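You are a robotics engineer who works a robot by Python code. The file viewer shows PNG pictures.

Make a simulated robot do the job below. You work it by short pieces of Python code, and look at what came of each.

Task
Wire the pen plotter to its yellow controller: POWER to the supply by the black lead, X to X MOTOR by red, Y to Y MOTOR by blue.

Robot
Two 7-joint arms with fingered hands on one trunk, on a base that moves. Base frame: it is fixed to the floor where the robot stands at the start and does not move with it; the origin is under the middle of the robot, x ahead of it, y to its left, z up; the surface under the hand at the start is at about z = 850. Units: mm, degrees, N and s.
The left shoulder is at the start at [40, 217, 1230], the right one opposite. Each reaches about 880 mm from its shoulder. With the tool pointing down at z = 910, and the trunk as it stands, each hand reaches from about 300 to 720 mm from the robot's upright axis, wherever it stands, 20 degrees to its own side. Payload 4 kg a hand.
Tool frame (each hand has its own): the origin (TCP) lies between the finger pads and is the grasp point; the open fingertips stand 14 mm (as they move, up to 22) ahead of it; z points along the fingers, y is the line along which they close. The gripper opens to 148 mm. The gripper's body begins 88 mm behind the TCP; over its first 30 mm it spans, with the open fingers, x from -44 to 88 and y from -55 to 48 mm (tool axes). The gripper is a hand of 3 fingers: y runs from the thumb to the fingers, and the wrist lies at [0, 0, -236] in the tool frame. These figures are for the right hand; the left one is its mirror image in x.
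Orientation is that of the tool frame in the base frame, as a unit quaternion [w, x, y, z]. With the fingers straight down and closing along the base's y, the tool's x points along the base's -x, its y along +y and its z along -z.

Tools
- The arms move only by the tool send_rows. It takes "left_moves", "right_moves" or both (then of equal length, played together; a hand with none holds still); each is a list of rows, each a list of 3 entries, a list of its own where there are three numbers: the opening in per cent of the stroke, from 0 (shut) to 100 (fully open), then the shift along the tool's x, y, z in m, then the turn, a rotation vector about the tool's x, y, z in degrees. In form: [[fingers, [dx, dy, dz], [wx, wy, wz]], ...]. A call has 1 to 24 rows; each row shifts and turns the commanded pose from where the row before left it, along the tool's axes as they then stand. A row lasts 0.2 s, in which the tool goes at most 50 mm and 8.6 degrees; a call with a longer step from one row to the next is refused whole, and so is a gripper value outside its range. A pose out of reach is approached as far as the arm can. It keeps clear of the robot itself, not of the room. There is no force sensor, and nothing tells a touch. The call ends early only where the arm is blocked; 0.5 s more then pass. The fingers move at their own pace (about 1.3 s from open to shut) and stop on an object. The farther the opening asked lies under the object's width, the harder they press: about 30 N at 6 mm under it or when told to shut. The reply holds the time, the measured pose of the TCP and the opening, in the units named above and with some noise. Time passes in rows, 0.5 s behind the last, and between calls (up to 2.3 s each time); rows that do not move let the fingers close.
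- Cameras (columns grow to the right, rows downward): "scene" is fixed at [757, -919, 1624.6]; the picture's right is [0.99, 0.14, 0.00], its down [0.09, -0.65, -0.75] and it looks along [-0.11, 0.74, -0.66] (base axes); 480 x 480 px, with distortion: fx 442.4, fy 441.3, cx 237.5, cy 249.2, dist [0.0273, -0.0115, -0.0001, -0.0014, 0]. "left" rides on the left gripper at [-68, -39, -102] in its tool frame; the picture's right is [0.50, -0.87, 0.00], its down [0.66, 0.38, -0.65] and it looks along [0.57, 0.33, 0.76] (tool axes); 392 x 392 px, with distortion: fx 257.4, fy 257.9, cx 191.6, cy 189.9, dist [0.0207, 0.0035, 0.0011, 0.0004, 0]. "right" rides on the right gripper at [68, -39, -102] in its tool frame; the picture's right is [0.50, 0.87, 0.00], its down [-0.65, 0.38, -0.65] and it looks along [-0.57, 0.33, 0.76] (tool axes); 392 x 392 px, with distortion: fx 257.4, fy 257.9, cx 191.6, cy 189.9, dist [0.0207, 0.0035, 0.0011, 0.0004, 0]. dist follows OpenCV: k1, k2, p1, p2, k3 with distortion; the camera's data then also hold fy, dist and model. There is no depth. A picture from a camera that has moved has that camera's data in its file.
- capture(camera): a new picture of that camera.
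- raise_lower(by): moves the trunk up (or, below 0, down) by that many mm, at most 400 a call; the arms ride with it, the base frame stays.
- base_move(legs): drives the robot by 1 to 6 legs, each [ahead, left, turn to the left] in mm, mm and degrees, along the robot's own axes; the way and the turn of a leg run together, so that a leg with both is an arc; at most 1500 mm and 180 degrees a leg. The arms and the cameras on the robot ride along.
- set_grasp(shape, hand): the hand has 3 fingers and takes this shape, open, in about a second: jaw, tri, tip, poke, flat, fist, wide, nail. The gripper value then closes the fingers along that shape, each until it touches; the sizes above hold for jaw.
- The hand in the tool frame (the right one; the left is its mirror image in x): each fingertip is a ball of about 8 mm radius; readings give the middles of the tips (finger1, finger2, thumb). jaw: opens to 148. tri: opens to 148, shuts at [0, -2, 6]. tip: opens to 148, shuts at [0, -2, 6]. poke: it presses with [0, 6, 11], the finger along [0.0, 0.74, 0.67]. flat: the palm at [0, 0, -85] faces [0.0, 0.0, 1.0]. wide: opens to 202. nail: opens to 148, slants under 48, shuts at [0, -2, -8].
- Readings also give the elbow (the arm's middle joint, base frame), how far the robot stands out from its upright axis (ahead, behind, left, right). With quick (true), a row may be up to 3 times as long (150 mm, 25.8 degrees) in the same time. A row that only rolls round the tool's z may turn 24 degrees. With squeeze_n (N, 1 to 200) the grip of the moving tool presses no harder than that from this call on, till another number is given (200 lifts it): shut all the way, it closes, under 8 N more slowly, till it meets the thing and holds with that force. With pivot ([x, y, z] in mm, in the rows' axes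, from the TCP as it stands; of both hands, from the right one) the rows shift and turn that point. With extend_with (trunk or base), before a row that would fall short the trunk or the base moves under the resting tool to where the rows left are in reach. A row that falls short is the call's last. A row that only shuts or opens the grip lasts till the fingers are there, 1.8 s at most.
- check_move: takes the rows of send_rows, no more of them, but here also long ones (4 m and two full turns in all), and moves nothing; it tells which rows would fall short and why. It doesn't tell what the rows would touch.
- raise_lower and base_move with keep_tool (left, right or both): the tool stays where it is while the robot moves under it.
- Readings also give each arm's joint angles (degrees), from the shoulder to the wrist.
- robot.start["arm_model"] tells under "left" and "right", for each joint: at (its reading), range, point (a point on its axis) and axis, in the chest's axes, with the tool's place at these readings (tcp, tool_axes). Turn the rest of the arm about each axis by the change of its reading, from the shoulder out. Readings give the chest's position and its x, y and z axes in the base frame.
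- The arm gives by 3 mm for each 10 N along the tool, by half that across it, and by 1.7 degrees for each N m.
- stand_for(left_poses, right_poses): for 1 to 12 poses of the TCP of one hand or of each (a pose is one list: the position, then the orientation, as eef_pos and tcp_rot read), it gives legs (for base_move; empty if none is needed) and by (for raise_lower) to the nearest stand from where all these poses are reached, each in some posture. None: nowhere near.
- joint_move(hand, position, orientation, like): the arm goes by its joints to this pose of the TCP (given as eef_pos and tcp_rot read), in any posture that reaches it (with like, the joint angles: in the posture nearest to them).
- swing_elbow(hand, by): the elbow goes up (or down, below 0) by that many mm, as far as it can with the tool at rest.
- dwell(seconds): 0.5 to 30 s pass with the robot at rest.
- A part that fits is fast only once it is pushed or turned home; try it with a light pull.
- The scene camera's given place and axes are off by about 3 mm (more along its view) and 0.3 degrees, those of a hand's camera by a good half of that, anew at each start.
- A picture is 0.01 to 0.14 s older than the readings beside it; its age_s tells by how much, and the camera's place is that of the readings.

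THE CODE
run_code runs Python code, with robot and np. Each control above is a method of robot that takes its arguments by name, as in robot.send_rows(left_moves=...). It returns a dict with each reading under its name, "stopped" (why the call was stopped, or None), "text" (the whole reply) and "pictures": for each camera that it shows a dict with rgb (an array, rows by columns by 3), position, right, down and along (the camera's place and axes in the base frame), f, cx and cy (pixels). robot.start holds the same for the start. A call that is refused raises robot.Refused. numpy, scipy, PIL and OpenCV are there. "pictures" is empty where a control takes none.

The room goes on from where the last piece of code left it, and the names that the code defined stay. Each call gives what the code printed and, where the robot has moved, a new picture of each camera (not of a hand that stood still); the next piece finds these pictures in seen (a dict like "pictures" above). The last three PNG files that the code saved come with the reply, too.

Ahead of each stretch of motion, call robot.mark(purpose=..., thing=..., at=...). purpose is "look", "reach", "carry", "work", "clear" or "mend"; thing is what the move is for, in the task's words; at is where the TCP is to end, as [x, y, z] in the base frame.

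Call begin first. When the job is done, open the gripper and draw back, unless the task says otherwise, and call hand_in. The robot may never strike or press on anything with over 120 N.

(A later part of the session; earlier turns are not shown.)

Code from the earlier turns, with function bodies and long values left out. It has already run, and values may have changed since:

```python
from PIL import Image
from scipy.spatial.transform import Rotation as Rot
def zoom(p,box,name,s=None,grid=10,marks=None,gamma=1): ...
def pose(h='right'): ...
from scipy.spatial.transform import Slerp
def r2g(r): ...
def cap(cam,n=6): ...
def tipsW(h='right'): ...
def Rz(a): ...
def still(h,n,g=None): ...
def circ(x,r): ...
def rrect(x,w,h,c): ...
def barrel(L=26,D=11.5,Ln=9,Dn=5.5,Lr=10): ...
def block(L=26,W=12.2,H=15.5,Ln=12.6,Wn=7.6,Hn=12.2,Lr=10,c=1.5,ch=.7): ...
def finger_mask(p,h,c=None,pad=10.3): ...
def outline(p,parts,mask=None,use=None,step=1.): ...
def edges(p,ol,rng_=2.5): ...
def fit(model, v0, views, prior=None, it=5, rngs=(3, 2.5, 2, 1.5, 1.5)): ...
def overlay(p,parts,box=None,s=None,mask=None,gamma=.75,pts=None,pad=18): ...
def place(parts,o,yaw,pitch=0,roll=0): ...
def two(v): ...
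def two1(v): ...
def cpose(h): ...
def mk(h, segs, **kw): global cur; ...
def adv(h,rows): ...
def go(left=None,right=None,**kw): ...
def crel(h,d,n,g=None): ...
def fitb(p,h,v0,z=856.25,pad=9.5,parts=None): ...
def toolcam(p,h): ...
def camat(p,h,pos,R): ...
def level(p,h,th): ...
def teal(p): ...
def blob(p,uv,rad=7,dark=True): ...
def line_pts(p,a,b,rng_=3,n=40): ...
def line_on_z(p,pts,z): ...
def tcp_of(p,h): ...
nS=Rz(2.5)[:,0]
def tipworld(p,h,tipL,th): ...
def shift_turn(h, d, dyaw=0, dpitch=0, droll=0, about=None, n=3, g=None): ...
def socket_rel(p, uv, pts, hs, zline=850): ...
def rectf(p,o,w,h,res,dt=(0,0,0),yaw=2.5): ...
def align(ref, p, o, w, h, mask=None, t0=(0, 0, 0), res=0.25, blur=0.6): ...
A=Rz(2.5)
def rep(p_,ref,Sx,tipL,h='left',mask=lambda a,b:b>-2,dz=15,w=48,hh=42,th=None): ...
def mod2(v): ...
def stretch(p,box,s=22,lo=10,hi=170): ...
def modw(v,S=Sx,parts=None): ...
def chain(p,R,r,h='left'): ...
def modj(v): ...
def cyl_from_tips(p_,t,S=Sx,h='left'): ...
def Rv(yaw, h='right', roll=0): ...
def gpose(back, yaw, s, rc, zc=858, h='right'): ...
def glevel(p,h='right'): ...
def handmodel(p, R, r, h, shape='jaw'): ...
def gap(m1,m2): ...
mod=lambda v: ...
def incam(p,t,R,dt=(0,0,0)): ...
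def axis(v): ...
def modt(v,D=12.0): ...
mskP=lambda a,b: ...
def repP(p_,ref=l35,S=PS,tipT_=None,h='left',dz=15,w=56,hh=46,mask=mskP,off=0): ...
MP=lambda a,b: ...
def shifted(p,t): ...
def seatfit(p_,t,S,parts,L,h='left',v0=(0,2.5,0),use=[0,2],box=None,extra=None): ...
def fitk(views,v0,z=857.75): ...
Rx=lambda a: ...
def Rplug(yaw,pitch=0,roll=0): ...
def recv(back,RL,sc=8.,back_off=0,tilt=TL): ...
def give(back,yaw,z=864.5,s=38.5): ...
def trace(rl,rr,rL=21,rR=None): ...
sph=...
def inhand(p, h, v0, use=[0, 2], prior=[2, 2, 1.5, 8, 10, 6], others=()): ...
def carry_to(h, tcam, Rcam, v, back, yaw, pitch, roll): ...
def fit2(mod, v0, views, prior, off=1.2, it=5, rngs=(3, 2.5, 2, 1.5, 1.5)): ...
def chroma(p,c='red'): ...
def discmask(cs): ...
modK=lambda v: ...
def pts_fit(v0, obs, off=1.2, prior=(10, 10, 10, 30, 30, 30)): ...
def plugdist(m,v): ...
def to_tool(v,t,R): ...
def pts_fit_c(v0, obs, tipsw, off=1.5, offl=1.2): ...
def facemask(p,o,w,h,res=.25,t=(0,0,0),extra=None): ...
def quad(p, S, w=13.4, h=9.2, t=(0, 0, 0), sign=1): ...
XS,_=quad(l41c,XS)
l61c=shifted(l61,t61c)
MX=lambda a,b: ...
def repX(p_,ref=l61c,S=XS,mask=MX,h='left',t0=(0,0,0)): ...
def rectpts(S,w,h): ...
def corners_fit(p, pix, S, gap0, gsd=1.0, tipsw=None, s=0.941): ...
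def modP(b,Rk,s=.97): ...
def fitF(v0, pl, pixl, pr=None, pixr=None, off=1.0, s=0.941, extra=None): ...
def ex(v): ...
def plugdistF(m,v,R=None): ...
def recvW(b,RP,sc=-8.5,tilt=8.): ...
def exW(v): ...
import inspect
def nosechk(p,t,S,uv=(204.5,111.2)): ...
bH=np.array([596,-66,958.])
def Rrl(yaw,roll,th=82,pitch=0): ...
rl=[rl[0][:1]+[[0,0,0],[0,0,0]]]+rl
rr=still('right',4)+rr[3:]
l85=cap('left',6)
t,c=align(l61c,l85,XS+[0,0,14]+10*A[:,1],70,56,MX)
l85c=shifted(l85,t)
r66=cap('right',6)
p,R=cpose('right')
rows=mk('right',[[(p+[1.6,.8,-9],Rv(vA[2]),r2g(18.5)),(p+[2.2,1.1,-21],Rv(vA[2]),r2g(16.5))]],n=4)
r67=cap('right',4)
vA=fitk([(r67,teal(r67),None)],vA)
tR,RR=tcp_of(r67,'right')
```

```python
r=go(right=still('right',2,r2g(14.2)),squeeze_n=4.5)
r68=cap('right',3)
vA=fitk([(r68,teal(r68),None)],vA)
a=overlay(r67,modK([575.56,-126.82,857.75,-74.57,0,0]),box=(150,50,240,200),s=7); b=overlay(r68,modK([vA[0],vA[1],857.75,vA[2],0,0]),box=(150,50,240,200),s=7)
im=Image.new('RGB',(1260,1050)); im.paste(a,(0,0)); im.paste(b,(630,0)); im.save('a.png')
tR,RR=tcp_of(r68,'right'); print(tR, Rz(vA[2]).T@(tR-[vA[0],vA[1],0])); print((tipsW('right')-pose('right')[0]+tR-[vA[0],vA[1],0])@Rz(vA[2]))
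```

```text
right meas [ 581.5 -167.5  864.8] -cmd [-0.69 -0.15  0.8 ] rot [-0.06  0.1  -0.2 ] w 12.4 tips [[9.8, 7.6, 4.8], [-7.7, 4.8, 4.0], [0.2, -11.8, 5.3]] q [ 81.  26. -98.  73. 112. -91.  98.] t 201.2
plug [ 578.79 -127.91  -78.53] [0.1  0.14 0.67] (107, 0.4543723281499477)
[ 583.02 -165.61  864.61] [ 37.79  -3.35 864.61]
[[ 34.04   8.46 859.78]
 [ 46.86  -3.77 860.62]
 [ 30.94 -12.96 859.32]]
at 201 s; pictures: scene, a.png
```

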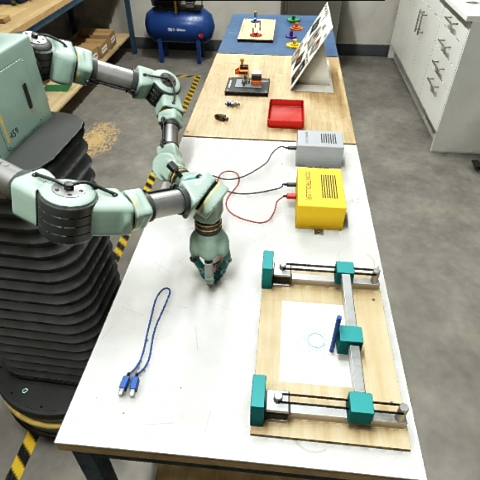

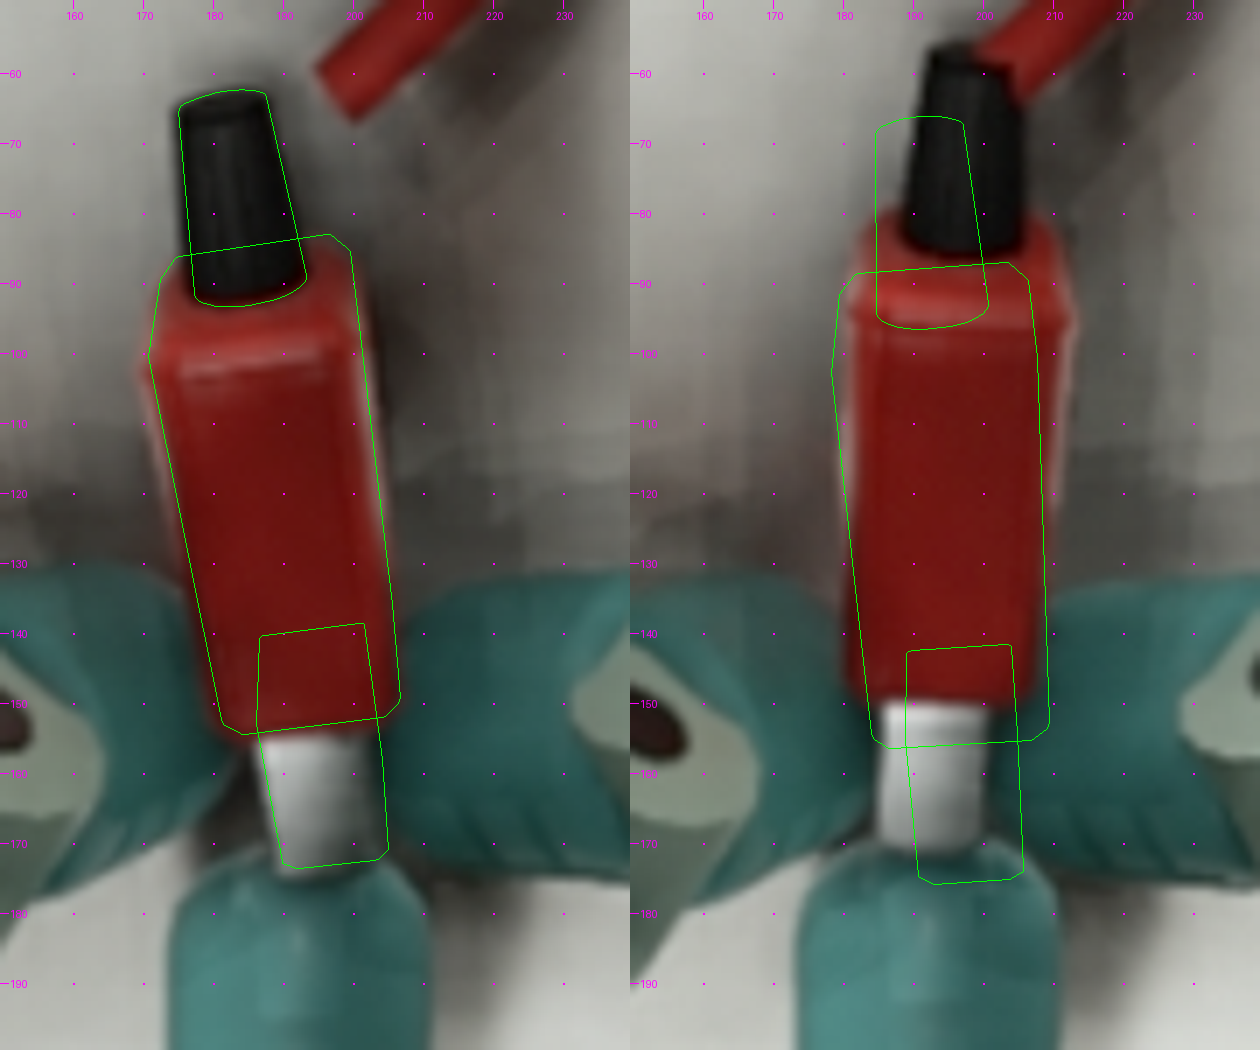

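```python
vA=fitk([(r68,teal(r68),None)],[581,-124,-85])
b=overlay(r68,modK([vA[0],vA[1],857.75,vA[2],0,0]),box=(150,50,240,200),s=7); b.save('a.png')
tR,RR=tcp_of(r68,'right'); print(tR, Rz(vA[2]).T@(tR-[vA[0],vA[1],0])); print((tipsW('right')-pose('right')[0]+tR-[vA[0],vA[1],0])@Rz(vA[2]))
l87=cap('left',4); zoom(l87,(265,90,355,180),'b.png',s=11,gamma=.8)
```

```text
plug [ 579.9  -124.06  -84.8 ] [0.03 0.1  0.14] (198, 0.36630634005216817)
[ 583.02 -165.61  864.61] [ 41.67  -0.65 864.61]
[[ 36.65  10.68 859.78]
 [ 50.73  -0.08 860.62]
 [ 35.91 -10.96 859.32]]
at 201 s; pictures: a.png, b.png
```

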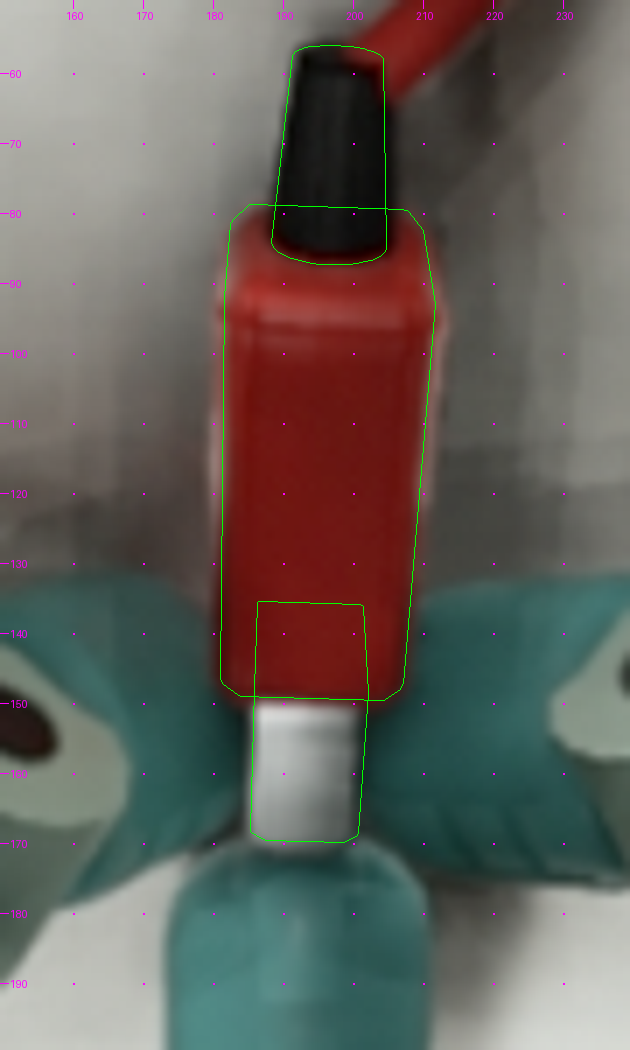

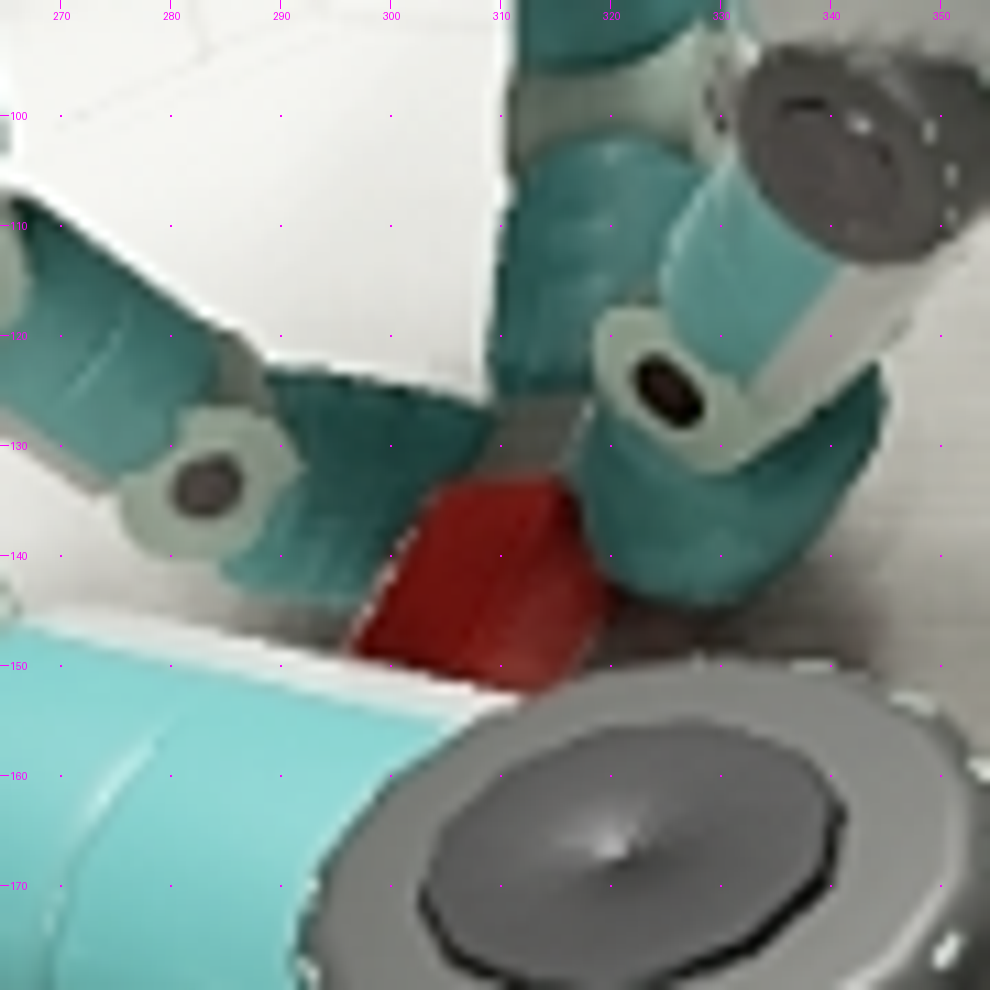

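```python
robot.mark(purpose='carry',thing='other red lead plug to the left hand',at=[617,-100,958])
p,R=cpose('right')
rows=[]
for dz in (1.5,2.5,3.5,4.5,5.5,6.5,6): rows+=crel('right',[0,0,dz],1)
r=go(right=rows,squeeze_n=4.5)
r69=cap('right',3); l88=cap('left',3)
tR,RR=tcp_of(r69,'right')
vP=inhand(r69,'right',[580,-124,880,-84.8,12,0],prior=[3,3,6,8,15,6])
a=overlay(r69,modK(vP),box=(150,50,240,200),s=7); b=zoom(l88,(230,70,360,200),'t.jpg',s=8,gamma=.8)
im=Image.new('RGB',(1670,1050)); im.paste(a,(0,0)); im.paste(b,(630,0)); im.save('a.png')
print((tipsW('right')-pose('right')[0]+tR-vP[:3])@Rplug(*vP[3:]))
```

```text
right meas [ 581.6 -165.5  893.6] -cmd [-0.59  1.85 -0.4 ] rot [-0.06  0.1  -0.2 ] w 10.7 tips [[10.8, 6.7, 5.9], [-11.0, 5.7, 5.1], [0.2, -13.6, 6.0]] q [ 84.  27. -98.  76. 115. -93. 101.] t 203.1
plug [ 576.87 -124.1   879.98  -82.58   17.     -2.01] [0.04 0.35 1.44 0.16 1.22 0.76] (186, 0.5521856997938321)
[[ 37.01  11.65  -2.22]
 [ 54.73  -0.12  -7.18]
 [ 35.87 -11.22  -2.74]]
at 203 s; pictures: scene, right, left, a.png
```

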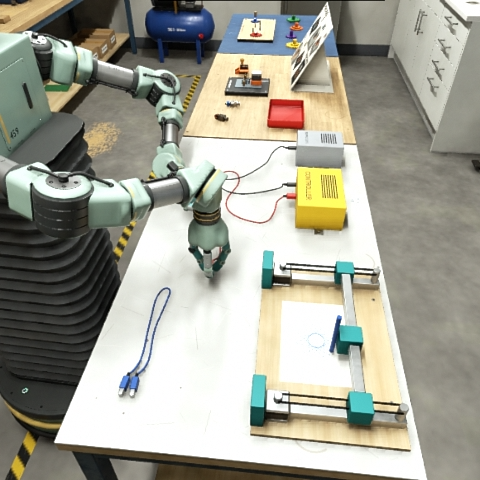

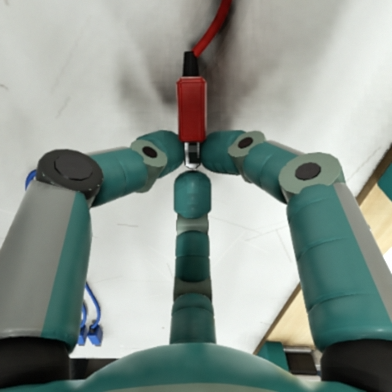

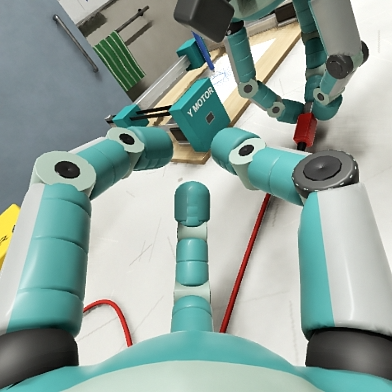

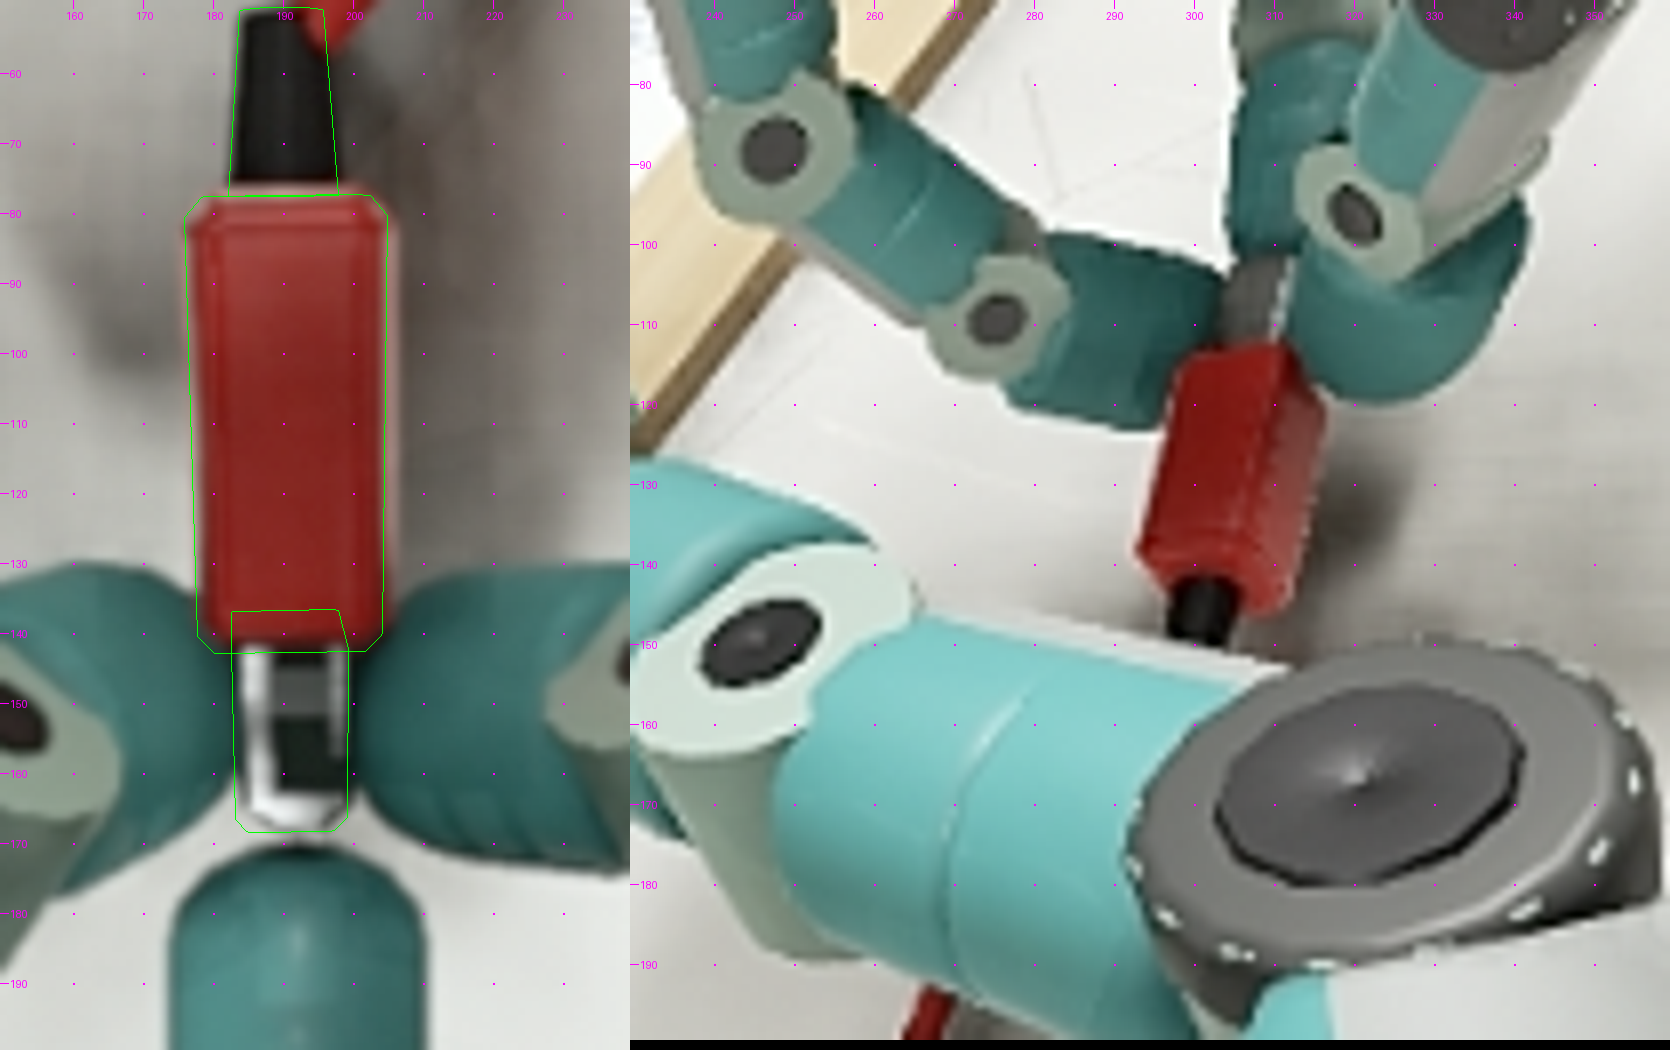

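```python
r=go(right=still('right',1,r2g(12.2)),squeeze_n=4.5)
r70=cap('right',3); l89=cap('left',3)
tR,RR=tcp_of(r70,'right')
a=zoom(r70,(150,40,240,190),'t.jpg',s=7,gamma=.8); b=zoom(l89,(270,90,340,160),'t.jpg',s=14,gamma=.8)
im=Image.new('RGB',(1610,1050)); im.paste(a,(0,0)); im.paste(b,(630,0)); im.save('a.png')
```

```text
right meas [ 581.6 -165.4  893.7] -cmd [-0.59  1.95 -0.3 ] rot [-0.06  0.1  -0.2 ] w 10.6 tips [[8.8, 7.2, 4.6], [-7.5, 2.9, 3.1], [0.0, -11.7, 4.0]] q [ 84.  27. -98.  76. 115. -93. 101.] t 203.6
at 204 s; pictures: scene, a.png
```

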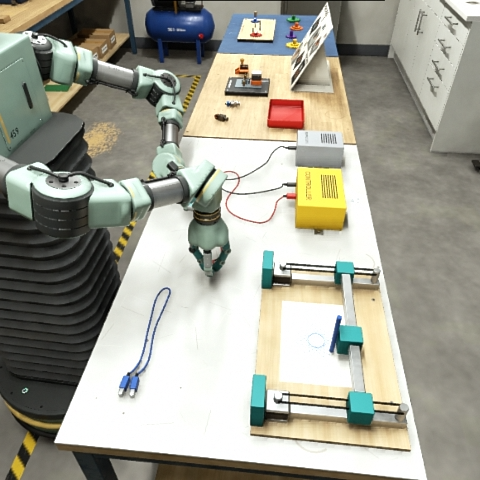

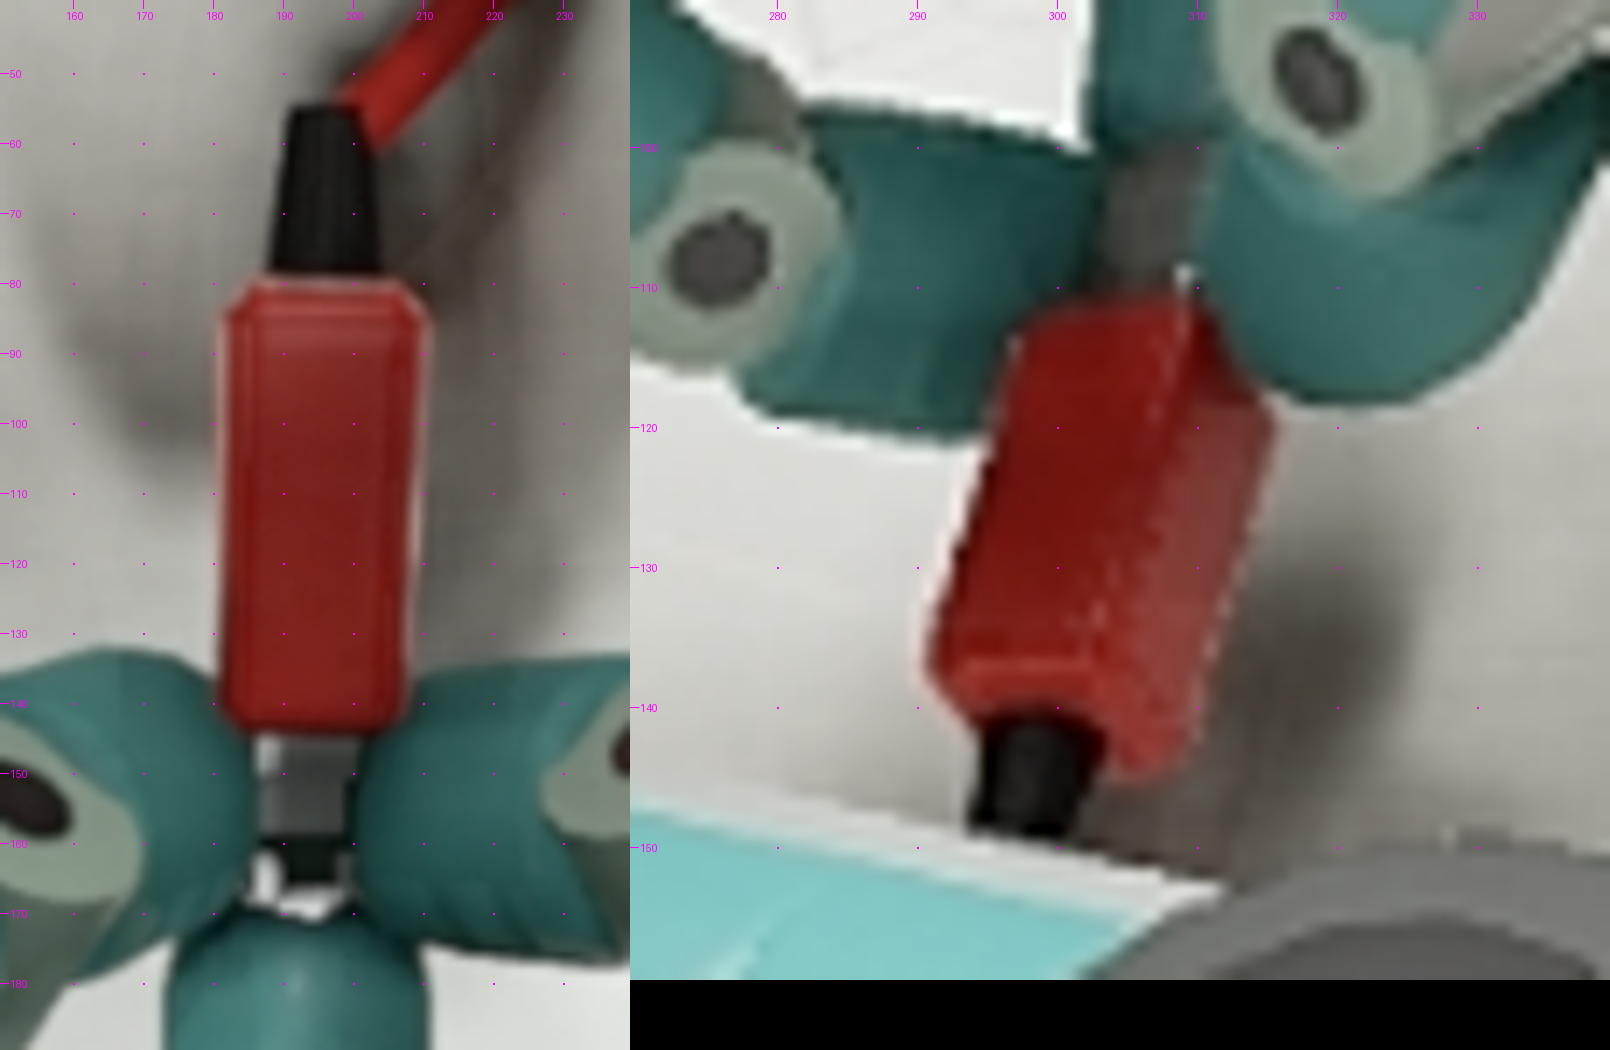

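```python
pixl={'fBL':(296.6,112),'fTL':(309.9,110.4),'bBL':(290.6,137),'bTL':(303,136.6),'bTR':(308.8,145.6),'fTR':(315.9,119.1)}
pixr={'bTL':(181.2,79.5),'bBL':(211.2,79.5),'fTL':(180.6,144.5),'fBL':(207.8,144.5),'rel':(195.9,54.2)}
v,tr=fitF([578,-125,878,-84,20,90],l89,pixl,r70,pixr,off=1.5,s=.96)
vP=inhand(r70,'right',[578,-124,880,-84.8,18,0],prior=[3,3,6,8,15,6])
print((tipsW('right')-pose('right')[0]+tR+tr-v[:3])@Rplug(*v[3:]))
a=overlay(shifted(r70,tr),modP(v[:3],Rplug(*v[3:6]),.97),box=(150,40,240,190),s=7); b=overlay(l89,modP(v[:3],Rplug(*v[3:6]),.97),box=(270,90,340,160),s=14)
im=Image.new('RGB',(1610,1050)); im.paste(a,(0,0)); im.paste(b,(630,0)); im.save('a.png')
```

```text
plug [ 575.25 -122.97  880.34  -84.31   19.89   89.21   -3.78    0.6    -3.56] sd [0.81 1.2  1.02 0.71 1.36 1.92] res [ 0.8 -0.1 -0.1 -0.4 -0.7  0.7 -0.4 -0.  -0.  -1.2 -0.7  0.1  1.   0.3
 -1.7  0.9  1.1 -1.1 -1.  -0.7 -0.  -0.1 -2.5  0.4 -2.4]
plug [ 579.38 -126.11  876.45  -85.47   19.47   -2.46] [0.06 0.15 0.51 0.26 1.34 0.8 ] (186, 0.28745630454925464)
[[ 37.78  -7.39 -10.01]
 [ 49.78 -10.26   1.57]
 [ 36.69  -6.6   10.81]]
at 204 s; pictures: a.png
```

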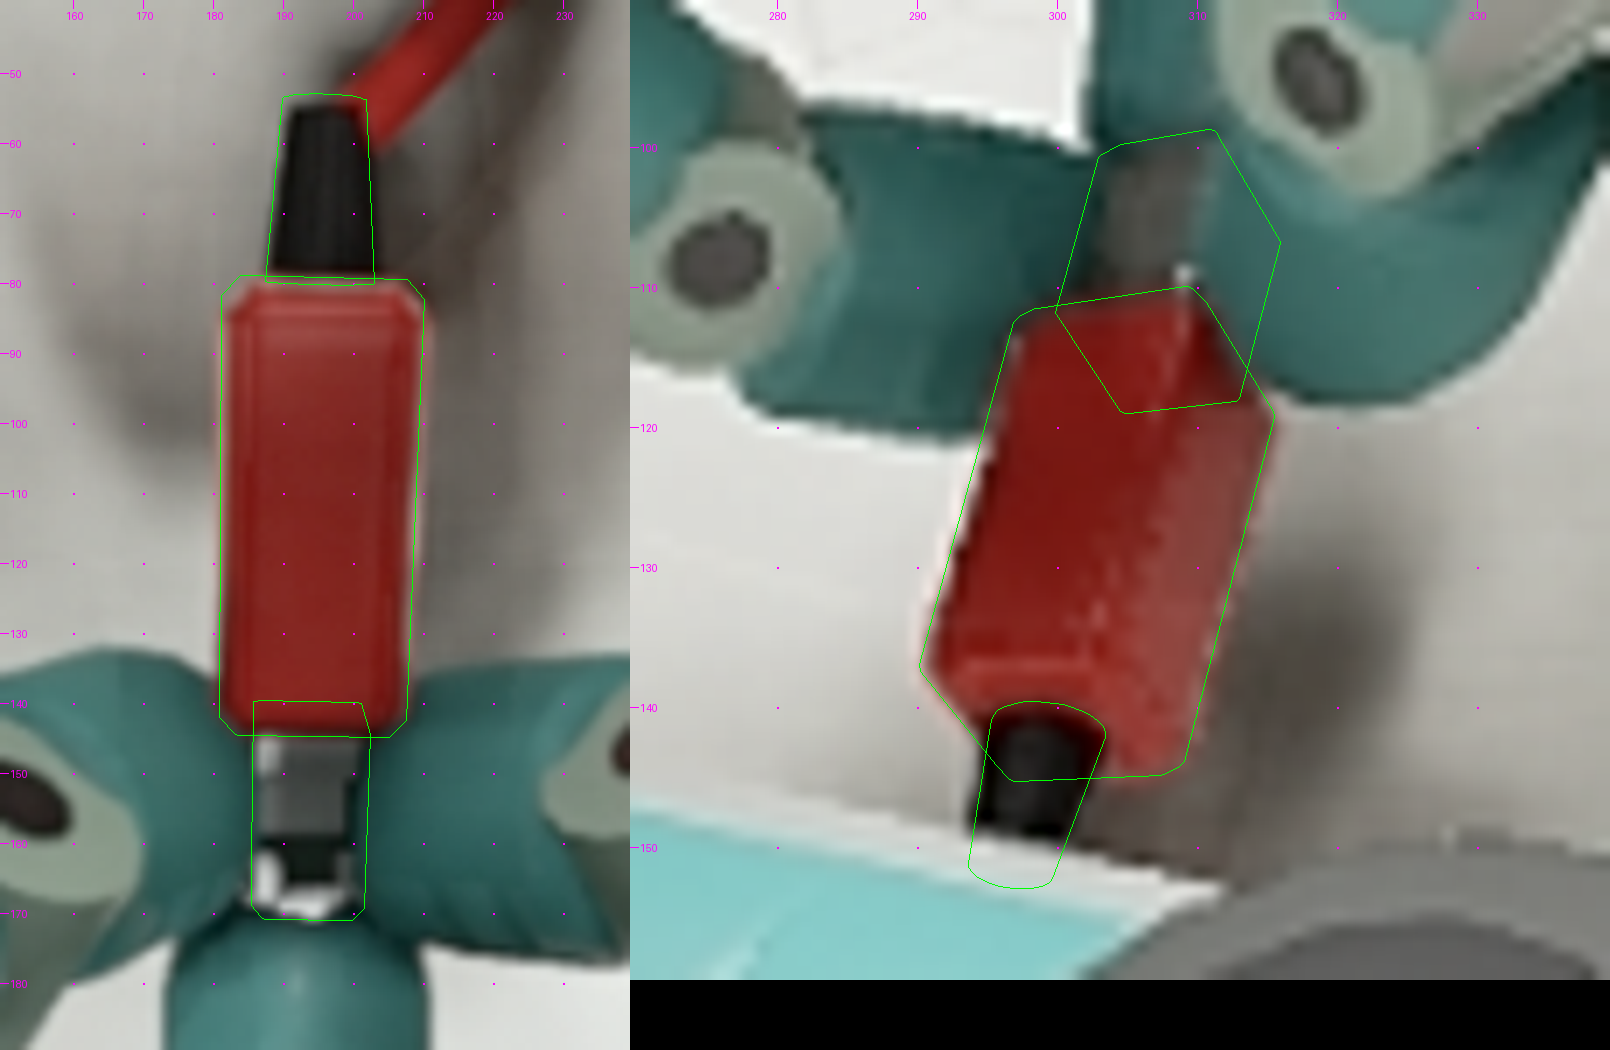

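```python
pH,RH_=carry_to('right',tR,RR,vP,bH,-56,3,-1.5)
p,R=cpose('right')
rr=mk('right',[[(p+(pH-p)*[.3,.3,.6],Slerp([0,1],Rot.from_matrix([R,RH_]))(.4).as_matrix(),None),(pH,RH_,None)]],n=10)
print(pH, robot.check_move(right_moves=rr)['text'])
trace(still('left',len(rr)),rr)
```

```text
[ 620.17 -101.81  963.84] every row is in reach
right fingertips at the last pose, as now bent (base frame): [[625.0, -90.0, 961.0], [624.0, -106.0, 959.0], [607.0, -101.0, 960.0]]
[559. -13. 958.] [ 583. -165.  901.] [(('th0', 'cam'), np.float64(51.7))] low 896.0 886.0
[559. -13. 958.] [ 586. -160.  914.] [(('f10', 'cam'), np.float64(62.0))] low 896.0 899.0
[559. -13. 958.] [ 590. -155.  926.] [(('f10', 'cam'), np.float64(70.6))] low 896.0 910.0
[559. -13. 958.] [ 593. -148.  935.] [(('f10', 'cam'), np.float64(78.2))] low 896.0 919.0
[559. -13. 958.] [ 597. -141.  942.] [(('f10', 'cam'), np.float64(84.6))] low 896.0 926.0
[559. -13. 958.] [ 602. -134.  949.] [(('th0', 'th1'), np.float64(89.3))] low 896.0 932.0
[559. -13. 958.] [ 606. -126.  955.] [(('th0', 'th0'), np.float64(84.8))] low 896.0 938.0
[559. -13. 958.] [ 612. -117.  960.] [(('th0', 'th0'), np.float64(80.4))] low 896.0 942.0
[559. -13. 958.] [ 617. -107.  963.] [(('th0', 'th0'), np.float64(76.1))] low 896.0 945.0
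[559. -13. 958.] [ 620. -102.  964.] [(('th0', 'th0'), np.float64(74.2))] low 896.0 946.0
at 204 s; pictures: scene
```

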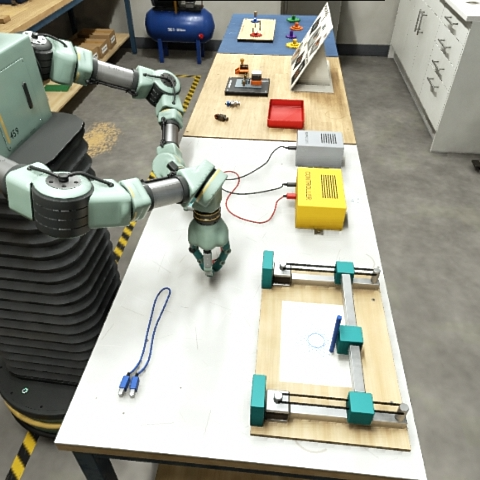

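```python
pW2,RW2=recvW(bH,Rplug(-56,2,89),sc=-8.5-24,tilt=8)
rl=still('left',5)+mk('left',[[(pW2,RW2,r2g(19))]],n=5)
r=go(left=rl,right=rr)
r71=cap('right',3); l90=cap('left',3)
tR,RR=tcp_of(r71,'right')
vP=inhand(r71,'right',[596,-66,958,-56,3,-1.5],prior=[3,3,3,8,10,6])
a=overlay(r71,modK(vP),box=(150,40,240,190),s=7); b=zoom(l90,(170,85,250,175),'t.jpg',s=11,gamma=.8)
im=Image.new('RGB',(1510,1050)); im.paste(a,(0,0)); im.paste(b,(630,0)); im.save('a.png')
```

```text
left meas [572.2 -34.7 956.9] -cmd [-1.62 -0.08  0.23] rot [-0.1   0.08  0.18] w 22.5 tips [[-16.7, 10.0, 6.3], [16.6, 8.8, 6.2], [-0.1, -19.2, 6.2]] q [  65.   30. -108.   99.  -54.  -46. -123.] t 206.3
right meas [ 619.9 -101.   965.3] -cmd [-0.27  0.81  1.46] rot [-0.25 -0.05 -0.03] w 10.3 tips [[10.7, 4.3, 5.1], [-6.2, 4.1, 3.4], [0.0, -11.7, 4.0]] q [  85.   16.  -85.   49.  134. -107.   61.] t 206.3
plug [593.94 -65.06 964.53 -53.8   -1.19   2.97] [0.05 0.06 0.45 0.2  0.8  0.63] (187, 0.3514603447909439)
at 206 s; pictures: scene, right, left, a.png
```

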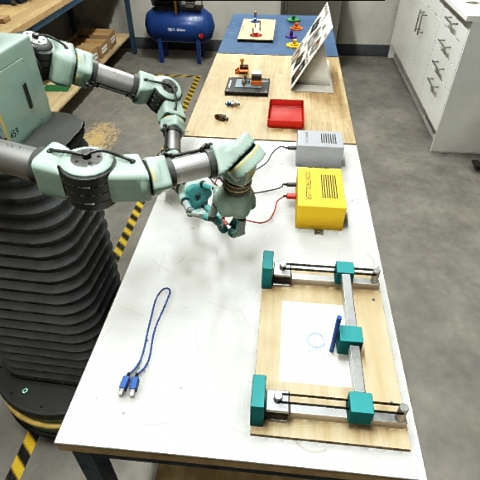

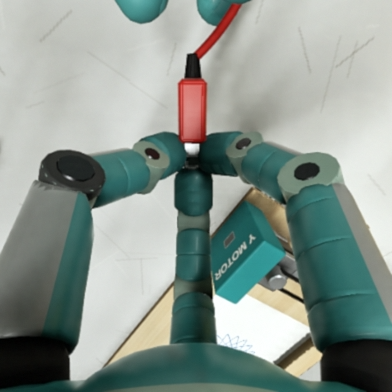

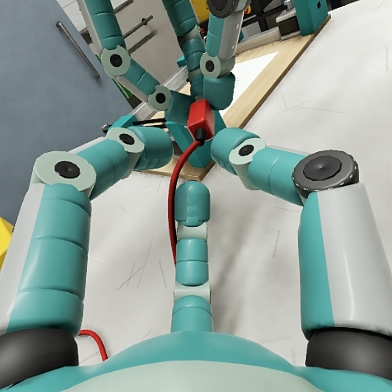

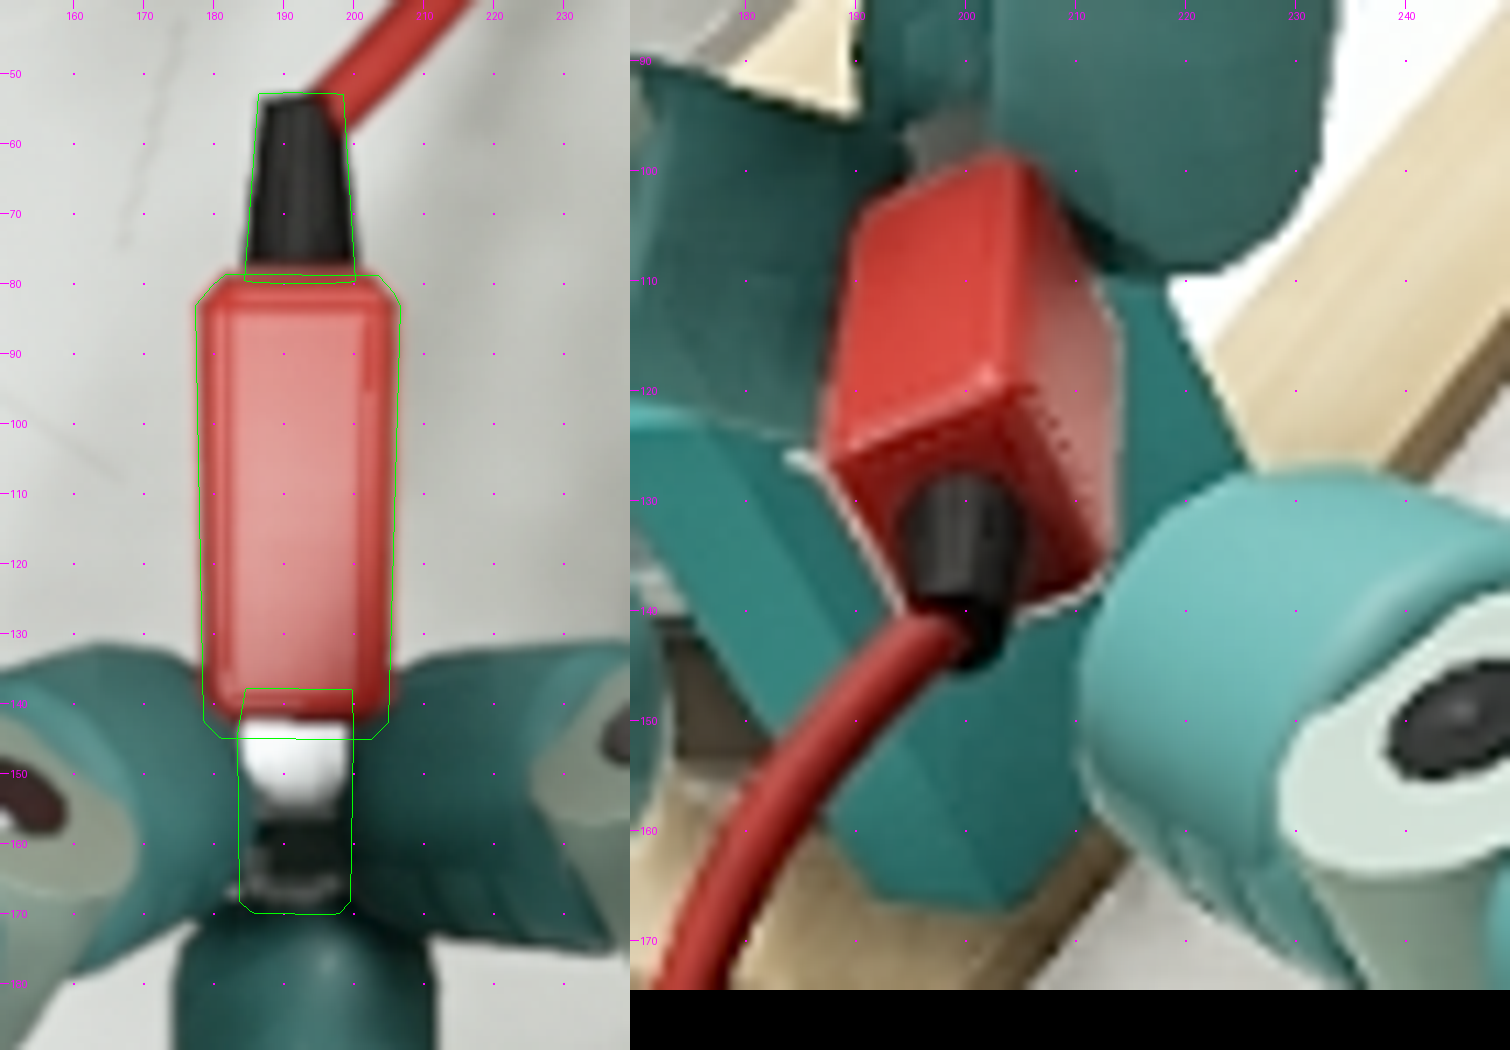

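```python
pixl={'fTL':(204.2,97.95),'fBL':(190.2,103.4),'fTR':(214.2,114),'bTL':(203.6,118.9),'bBL':(186.6,126.3),'bTR':(213.6,136.8),'rel':(200,142.2)}
pixr={'bTL':(177.5,78.4),'bBL':(206.9,78.4),'fTL':(178.1,142.1),'fBL':(206.2,142.1),'rel':(192.4,53.1)}
v,tr=fitF([596,-66,960,-54,0,90],l90,pixl,r71,pixr,off=1.5,s=.96)
v2,tr2=fitF([596,-66,960,-54,0,90],l90,pixl,r71,{},off=1.5,s=.941)
v3,tr3=fitF([596,-66,960,-54,0,90],l90,pixl,r71,pixr,off=1.0,s=1.0)
tL,RLc=tcp_of(l90,'left')
for vv in (v,v2,v3): print(RLc.T@(vv[:3]-tL), RLc.T@Rplug(*vv[3:])[:,0])
TW=tipsW('left')-pose('left')[0]+tL
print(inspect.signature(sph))
a=overlay(shifted(r71,tr),modP(v[:3],Rplug(*v[3:6]),.97)+[sph(c,8.8) for c in TW],box=(100,0,270,150),s=6); b=overlay(l90,modP(v[:3],Rplug(*v[3:6]),.97)+[sph(c,8.8) for c in TW],box=(130,85,270,225),s=6)
im=Image.new('RGB',(1860,900)); im.paste(a,(0,0)); im.paste(b,(1020,0)); im.save('a.png')
```

```text
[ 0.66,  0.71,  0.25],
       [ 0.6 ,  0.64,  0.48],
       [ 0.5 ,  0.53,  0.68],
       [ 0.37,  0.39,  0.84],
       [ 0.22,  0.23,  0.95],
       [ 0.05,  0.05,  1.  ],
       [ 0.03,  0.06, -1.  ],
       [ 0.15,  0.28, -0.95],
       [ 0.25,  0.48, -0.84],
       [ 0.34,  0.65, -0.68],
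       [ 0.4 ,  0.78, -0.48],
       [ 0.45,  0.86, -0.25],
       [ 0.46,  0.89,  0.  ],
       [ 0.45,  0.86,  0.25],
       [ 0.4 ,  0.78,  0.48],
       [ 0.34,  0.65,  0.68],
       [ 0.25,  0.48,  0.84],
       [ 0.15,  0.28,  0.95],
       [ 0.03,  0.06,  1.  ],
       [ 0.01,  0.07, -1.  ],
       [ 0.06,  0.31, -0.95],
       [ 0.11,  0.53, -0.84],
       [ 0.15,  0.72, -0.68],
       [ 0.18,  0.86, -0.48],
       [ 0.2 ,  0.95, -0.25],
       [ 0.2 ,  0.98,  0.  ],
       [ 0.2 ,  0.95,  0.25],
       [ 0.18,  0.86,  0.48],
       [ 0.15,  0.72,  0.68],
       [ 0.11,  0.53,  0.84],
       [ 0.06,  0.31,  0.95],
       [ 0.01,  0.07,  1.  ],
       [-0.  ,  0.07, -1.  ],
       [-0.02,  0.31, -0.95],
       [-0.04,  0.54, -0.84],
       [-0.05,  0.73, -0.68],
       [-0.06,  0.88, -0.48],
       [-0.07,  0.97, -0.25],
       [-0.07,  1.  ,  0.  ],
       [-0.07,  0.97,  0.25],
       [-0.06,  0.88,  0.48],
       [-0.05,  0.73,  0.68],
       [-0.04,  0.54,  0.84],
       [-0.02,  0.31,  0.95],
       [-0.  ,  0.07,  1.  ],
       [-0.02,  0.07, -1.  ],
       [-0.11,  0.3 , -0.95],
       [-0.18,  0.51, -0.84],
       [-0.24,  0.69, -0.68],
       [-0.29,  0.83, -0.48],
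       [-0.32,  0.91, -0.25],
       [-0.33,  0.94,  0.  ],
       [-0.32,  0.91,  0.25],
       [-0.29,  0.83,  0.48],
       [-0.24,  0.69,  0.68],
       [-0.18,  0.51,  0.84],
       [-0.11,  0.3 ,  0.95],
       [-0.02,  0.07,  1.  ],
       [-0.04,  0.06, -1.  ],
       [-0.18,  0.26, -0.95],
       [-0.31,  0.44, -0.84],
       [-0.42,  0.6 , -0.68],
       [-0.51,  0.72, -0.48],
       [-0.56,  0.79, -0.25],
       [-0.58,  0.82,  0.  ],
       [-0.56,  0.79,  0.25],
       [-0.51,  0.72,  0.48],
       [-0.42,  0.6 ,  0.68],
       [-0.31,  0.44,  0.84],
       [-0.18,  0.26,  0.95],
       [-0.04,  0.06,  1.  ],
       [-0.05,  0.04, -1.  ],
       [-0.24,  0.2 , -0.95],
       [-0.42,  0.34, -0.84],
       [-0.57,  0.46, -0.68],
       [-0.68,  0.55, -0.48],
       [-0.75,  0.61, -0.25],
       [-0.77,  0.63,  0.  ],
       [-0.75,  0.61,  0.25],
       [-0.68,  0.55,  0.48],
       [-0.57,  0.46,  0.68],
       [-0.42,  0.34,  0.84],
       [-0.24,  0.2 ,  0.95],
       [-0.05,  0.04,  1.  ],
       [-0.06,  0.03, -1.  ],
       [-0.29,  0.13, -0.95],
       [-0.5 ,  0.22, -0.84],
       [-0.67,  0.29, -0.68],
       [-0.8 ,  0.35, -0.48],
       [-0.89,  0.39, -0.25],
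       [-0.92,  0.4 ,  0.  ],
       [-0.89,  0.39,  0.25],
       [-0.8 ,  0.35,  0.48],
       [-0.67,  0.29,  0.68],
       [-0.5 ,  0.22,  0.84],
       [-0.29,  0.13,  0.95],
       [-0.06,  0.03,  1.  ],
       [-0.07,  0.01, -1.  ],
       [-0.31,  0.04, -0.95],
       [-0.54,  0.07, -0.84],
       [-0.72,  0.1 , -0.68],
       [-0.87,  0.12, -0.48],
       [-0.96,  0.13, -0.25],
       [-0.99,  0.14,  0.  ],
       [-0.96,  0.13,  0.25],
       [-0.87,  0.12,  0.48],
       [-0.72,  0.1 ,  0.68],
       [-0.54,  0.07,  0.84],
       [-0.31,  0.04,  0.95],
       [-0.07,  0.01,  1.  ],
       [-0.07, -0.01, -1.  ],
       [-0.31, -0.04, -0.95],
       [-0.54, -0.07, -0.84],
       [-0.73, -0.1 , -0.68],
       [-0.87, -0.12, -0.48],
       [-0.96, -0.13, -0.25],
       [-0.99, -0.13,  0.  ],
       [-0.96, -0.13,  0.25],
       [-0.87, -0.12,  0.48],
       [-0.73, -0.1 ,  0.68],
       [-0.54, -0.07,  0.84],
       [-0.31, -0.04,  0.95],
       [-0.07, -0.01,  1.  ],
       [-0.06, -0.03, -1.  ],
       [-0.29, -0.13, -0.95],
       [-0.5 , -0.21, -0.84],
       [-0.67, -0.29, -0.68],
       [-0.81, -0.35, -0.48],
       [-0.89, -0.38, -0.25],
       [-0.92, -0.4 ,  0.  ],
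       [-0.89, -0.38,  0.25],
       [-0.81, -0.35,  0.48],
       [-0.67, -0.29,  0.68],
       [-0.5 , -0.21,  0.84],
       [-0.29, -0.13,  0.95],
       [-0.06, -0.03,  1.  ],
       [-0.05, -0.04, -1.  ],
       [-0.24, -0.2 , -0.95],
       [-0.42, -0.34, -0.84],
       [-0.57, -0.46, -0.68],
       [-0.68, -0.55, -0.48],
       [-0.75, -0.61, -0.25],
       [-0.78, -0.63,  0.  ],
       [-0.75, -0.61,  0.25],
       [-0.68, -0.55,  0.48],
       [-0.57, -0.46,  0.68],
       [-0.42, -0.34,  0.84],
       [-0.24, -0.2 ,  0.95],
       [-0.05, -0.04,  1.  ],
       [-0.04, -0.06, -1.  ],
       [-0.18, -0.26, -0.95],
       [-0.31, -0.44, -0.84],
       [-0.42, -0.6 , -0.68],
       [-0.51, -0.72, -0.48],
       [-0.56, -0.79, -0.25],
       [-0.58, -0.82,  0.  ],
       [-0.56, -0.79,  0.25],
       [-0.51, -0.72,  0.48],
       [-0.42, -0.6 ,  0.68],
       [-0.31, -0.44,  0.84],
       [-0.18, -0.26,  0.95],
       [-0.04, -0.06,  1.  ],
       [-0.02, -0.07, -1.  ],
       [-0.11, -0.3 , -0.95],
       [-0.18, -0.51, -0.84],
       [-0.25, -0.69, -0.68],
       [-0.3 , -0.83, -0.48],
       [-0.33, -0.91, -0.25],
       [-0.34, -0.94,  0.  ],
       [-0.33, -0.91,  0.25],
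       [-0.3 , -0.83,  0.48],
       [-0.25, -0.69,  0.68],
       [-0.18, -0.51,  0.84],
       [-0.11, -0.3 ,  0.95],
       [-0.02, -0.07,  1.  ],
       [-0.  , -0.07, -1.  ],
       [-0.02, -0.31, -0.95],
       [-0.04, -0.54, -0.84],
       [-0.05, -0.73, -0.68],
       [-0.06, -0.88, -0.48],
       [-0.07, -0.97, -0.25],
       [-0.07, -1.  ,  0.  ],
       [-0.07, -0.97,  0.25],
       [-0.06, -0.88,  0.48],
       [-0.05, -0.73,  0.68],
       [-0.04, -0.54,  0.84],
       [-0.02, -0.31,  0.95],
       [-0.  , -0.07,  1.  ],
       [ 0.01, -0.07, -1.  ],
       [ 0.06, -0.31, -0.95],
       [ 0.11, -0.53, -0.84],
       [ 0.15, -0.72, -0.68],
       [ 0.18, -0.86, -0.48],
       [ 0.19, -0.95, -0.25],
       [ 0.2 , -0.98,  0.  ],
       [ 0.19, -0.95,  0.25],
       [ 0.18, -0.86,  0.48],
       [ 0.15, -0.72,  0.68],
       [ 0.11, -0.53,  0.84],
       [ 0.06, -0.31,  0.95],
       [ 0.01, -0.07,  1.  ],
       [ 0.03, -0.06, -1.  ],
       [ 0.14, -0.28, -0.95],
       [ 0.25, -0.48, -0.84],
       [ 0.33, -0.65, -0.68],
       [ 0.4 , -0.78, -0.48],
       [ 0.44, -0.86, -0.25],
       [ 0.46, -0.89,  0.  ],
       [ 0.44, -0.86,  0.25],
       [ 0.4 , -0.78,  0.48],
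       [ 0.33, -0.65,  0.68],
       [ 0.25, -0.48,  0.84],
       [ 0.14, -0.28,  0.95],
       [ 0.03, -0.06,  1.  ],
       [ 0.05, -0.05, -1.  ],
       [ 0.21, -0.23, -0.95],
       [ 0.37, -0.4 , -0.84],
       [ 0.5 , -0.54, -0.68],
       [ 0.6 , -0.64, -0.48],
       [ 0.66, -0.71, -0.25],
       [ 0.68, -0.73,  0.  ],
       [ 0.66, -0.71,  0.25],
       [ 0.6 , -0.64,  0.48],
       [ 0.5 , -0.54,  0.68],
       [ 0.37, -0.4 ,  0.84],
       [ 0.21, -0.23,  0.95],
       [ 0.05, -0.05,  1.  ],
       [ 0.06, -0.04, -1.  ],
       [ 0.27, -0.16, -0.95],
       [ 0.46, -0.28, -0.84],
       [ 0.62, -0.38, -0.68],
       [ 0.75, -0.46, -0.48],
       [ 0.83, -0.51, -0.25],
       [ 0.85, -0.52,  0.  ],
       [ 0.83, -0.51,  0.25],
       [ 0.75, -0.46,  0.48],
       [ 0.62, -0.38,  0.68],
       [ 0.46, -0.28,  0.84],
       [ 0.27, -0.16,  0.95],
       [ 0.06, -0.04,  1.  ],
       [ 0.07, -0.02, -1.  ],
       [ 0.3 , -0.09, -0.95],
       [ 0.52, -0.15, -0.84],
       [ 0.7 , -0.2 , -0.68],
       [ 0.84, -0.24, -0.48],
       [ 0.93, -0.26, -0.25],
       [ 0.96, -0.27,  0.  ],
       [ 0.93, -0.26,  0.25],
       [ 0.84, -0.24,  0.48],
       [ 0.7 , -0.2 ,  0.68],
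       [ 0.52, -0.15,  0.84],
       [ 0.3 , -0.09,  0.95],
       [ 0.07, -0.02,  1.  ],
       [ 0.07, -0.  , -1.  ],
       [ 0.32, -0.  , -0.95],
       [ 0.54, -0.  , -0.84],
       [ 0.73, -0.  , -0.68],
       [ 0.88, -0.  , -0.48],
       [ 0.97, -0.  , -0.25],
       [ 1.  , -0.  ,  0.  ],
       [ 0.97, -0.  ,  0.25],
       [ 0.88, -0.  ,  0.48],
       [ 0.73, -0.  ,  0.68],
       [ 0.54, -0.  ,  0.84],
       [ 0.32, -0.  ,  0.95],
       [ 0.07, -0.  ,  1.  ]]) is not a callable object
at 206 s; pictures: none, as the robot has not moved
```

```python
print(v,tr);print(v2,tr2);print(v3,tr3)
for vv in (v,v2,v3): print(RLc.T@(vv[:3]-tL), RLc.T@Rplug(*vv[3:])[:,0])
a=overlay(shifted(r71,tr),modP(v[:3],Rplug(*v[3:6]),.97)+[c+8.8*sph for c in TW],box=(100,0,270,150),s=6); b=overlay(l90,modP(v[:3],Rplug(*v[3:6]),.97)+[c+8.8*sph for c in TW],box=(130,85,270,225),s=6)
im=Image.new('RGB',(1860,900)); im.paste(a,(0,0)); im.paste(b,(1020,0)); im.save('a.png')
```

```text
[592.3  -64.27 956.89 -54.25   5.97  90.4 ] [-1.56  0.8  -5.34]
[592.11 -64.14 956.95 -54.88   6.68  90.28] [0. 0. 0.]
[593.8  -65.21 955.98 -53.99   5.45  90.43] [-0.2  -0.15 -1.94]
[-1.14 -6.68 36.1 ] [-0.07 -0.11  0.99]
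[-1.2  -6.74 35.88] [-0.08 -0.12  0.99]
[-0.18 -6.18 37.77] [-0.06 -0.11  0.99]
at 206 s; pictures: a.png
```

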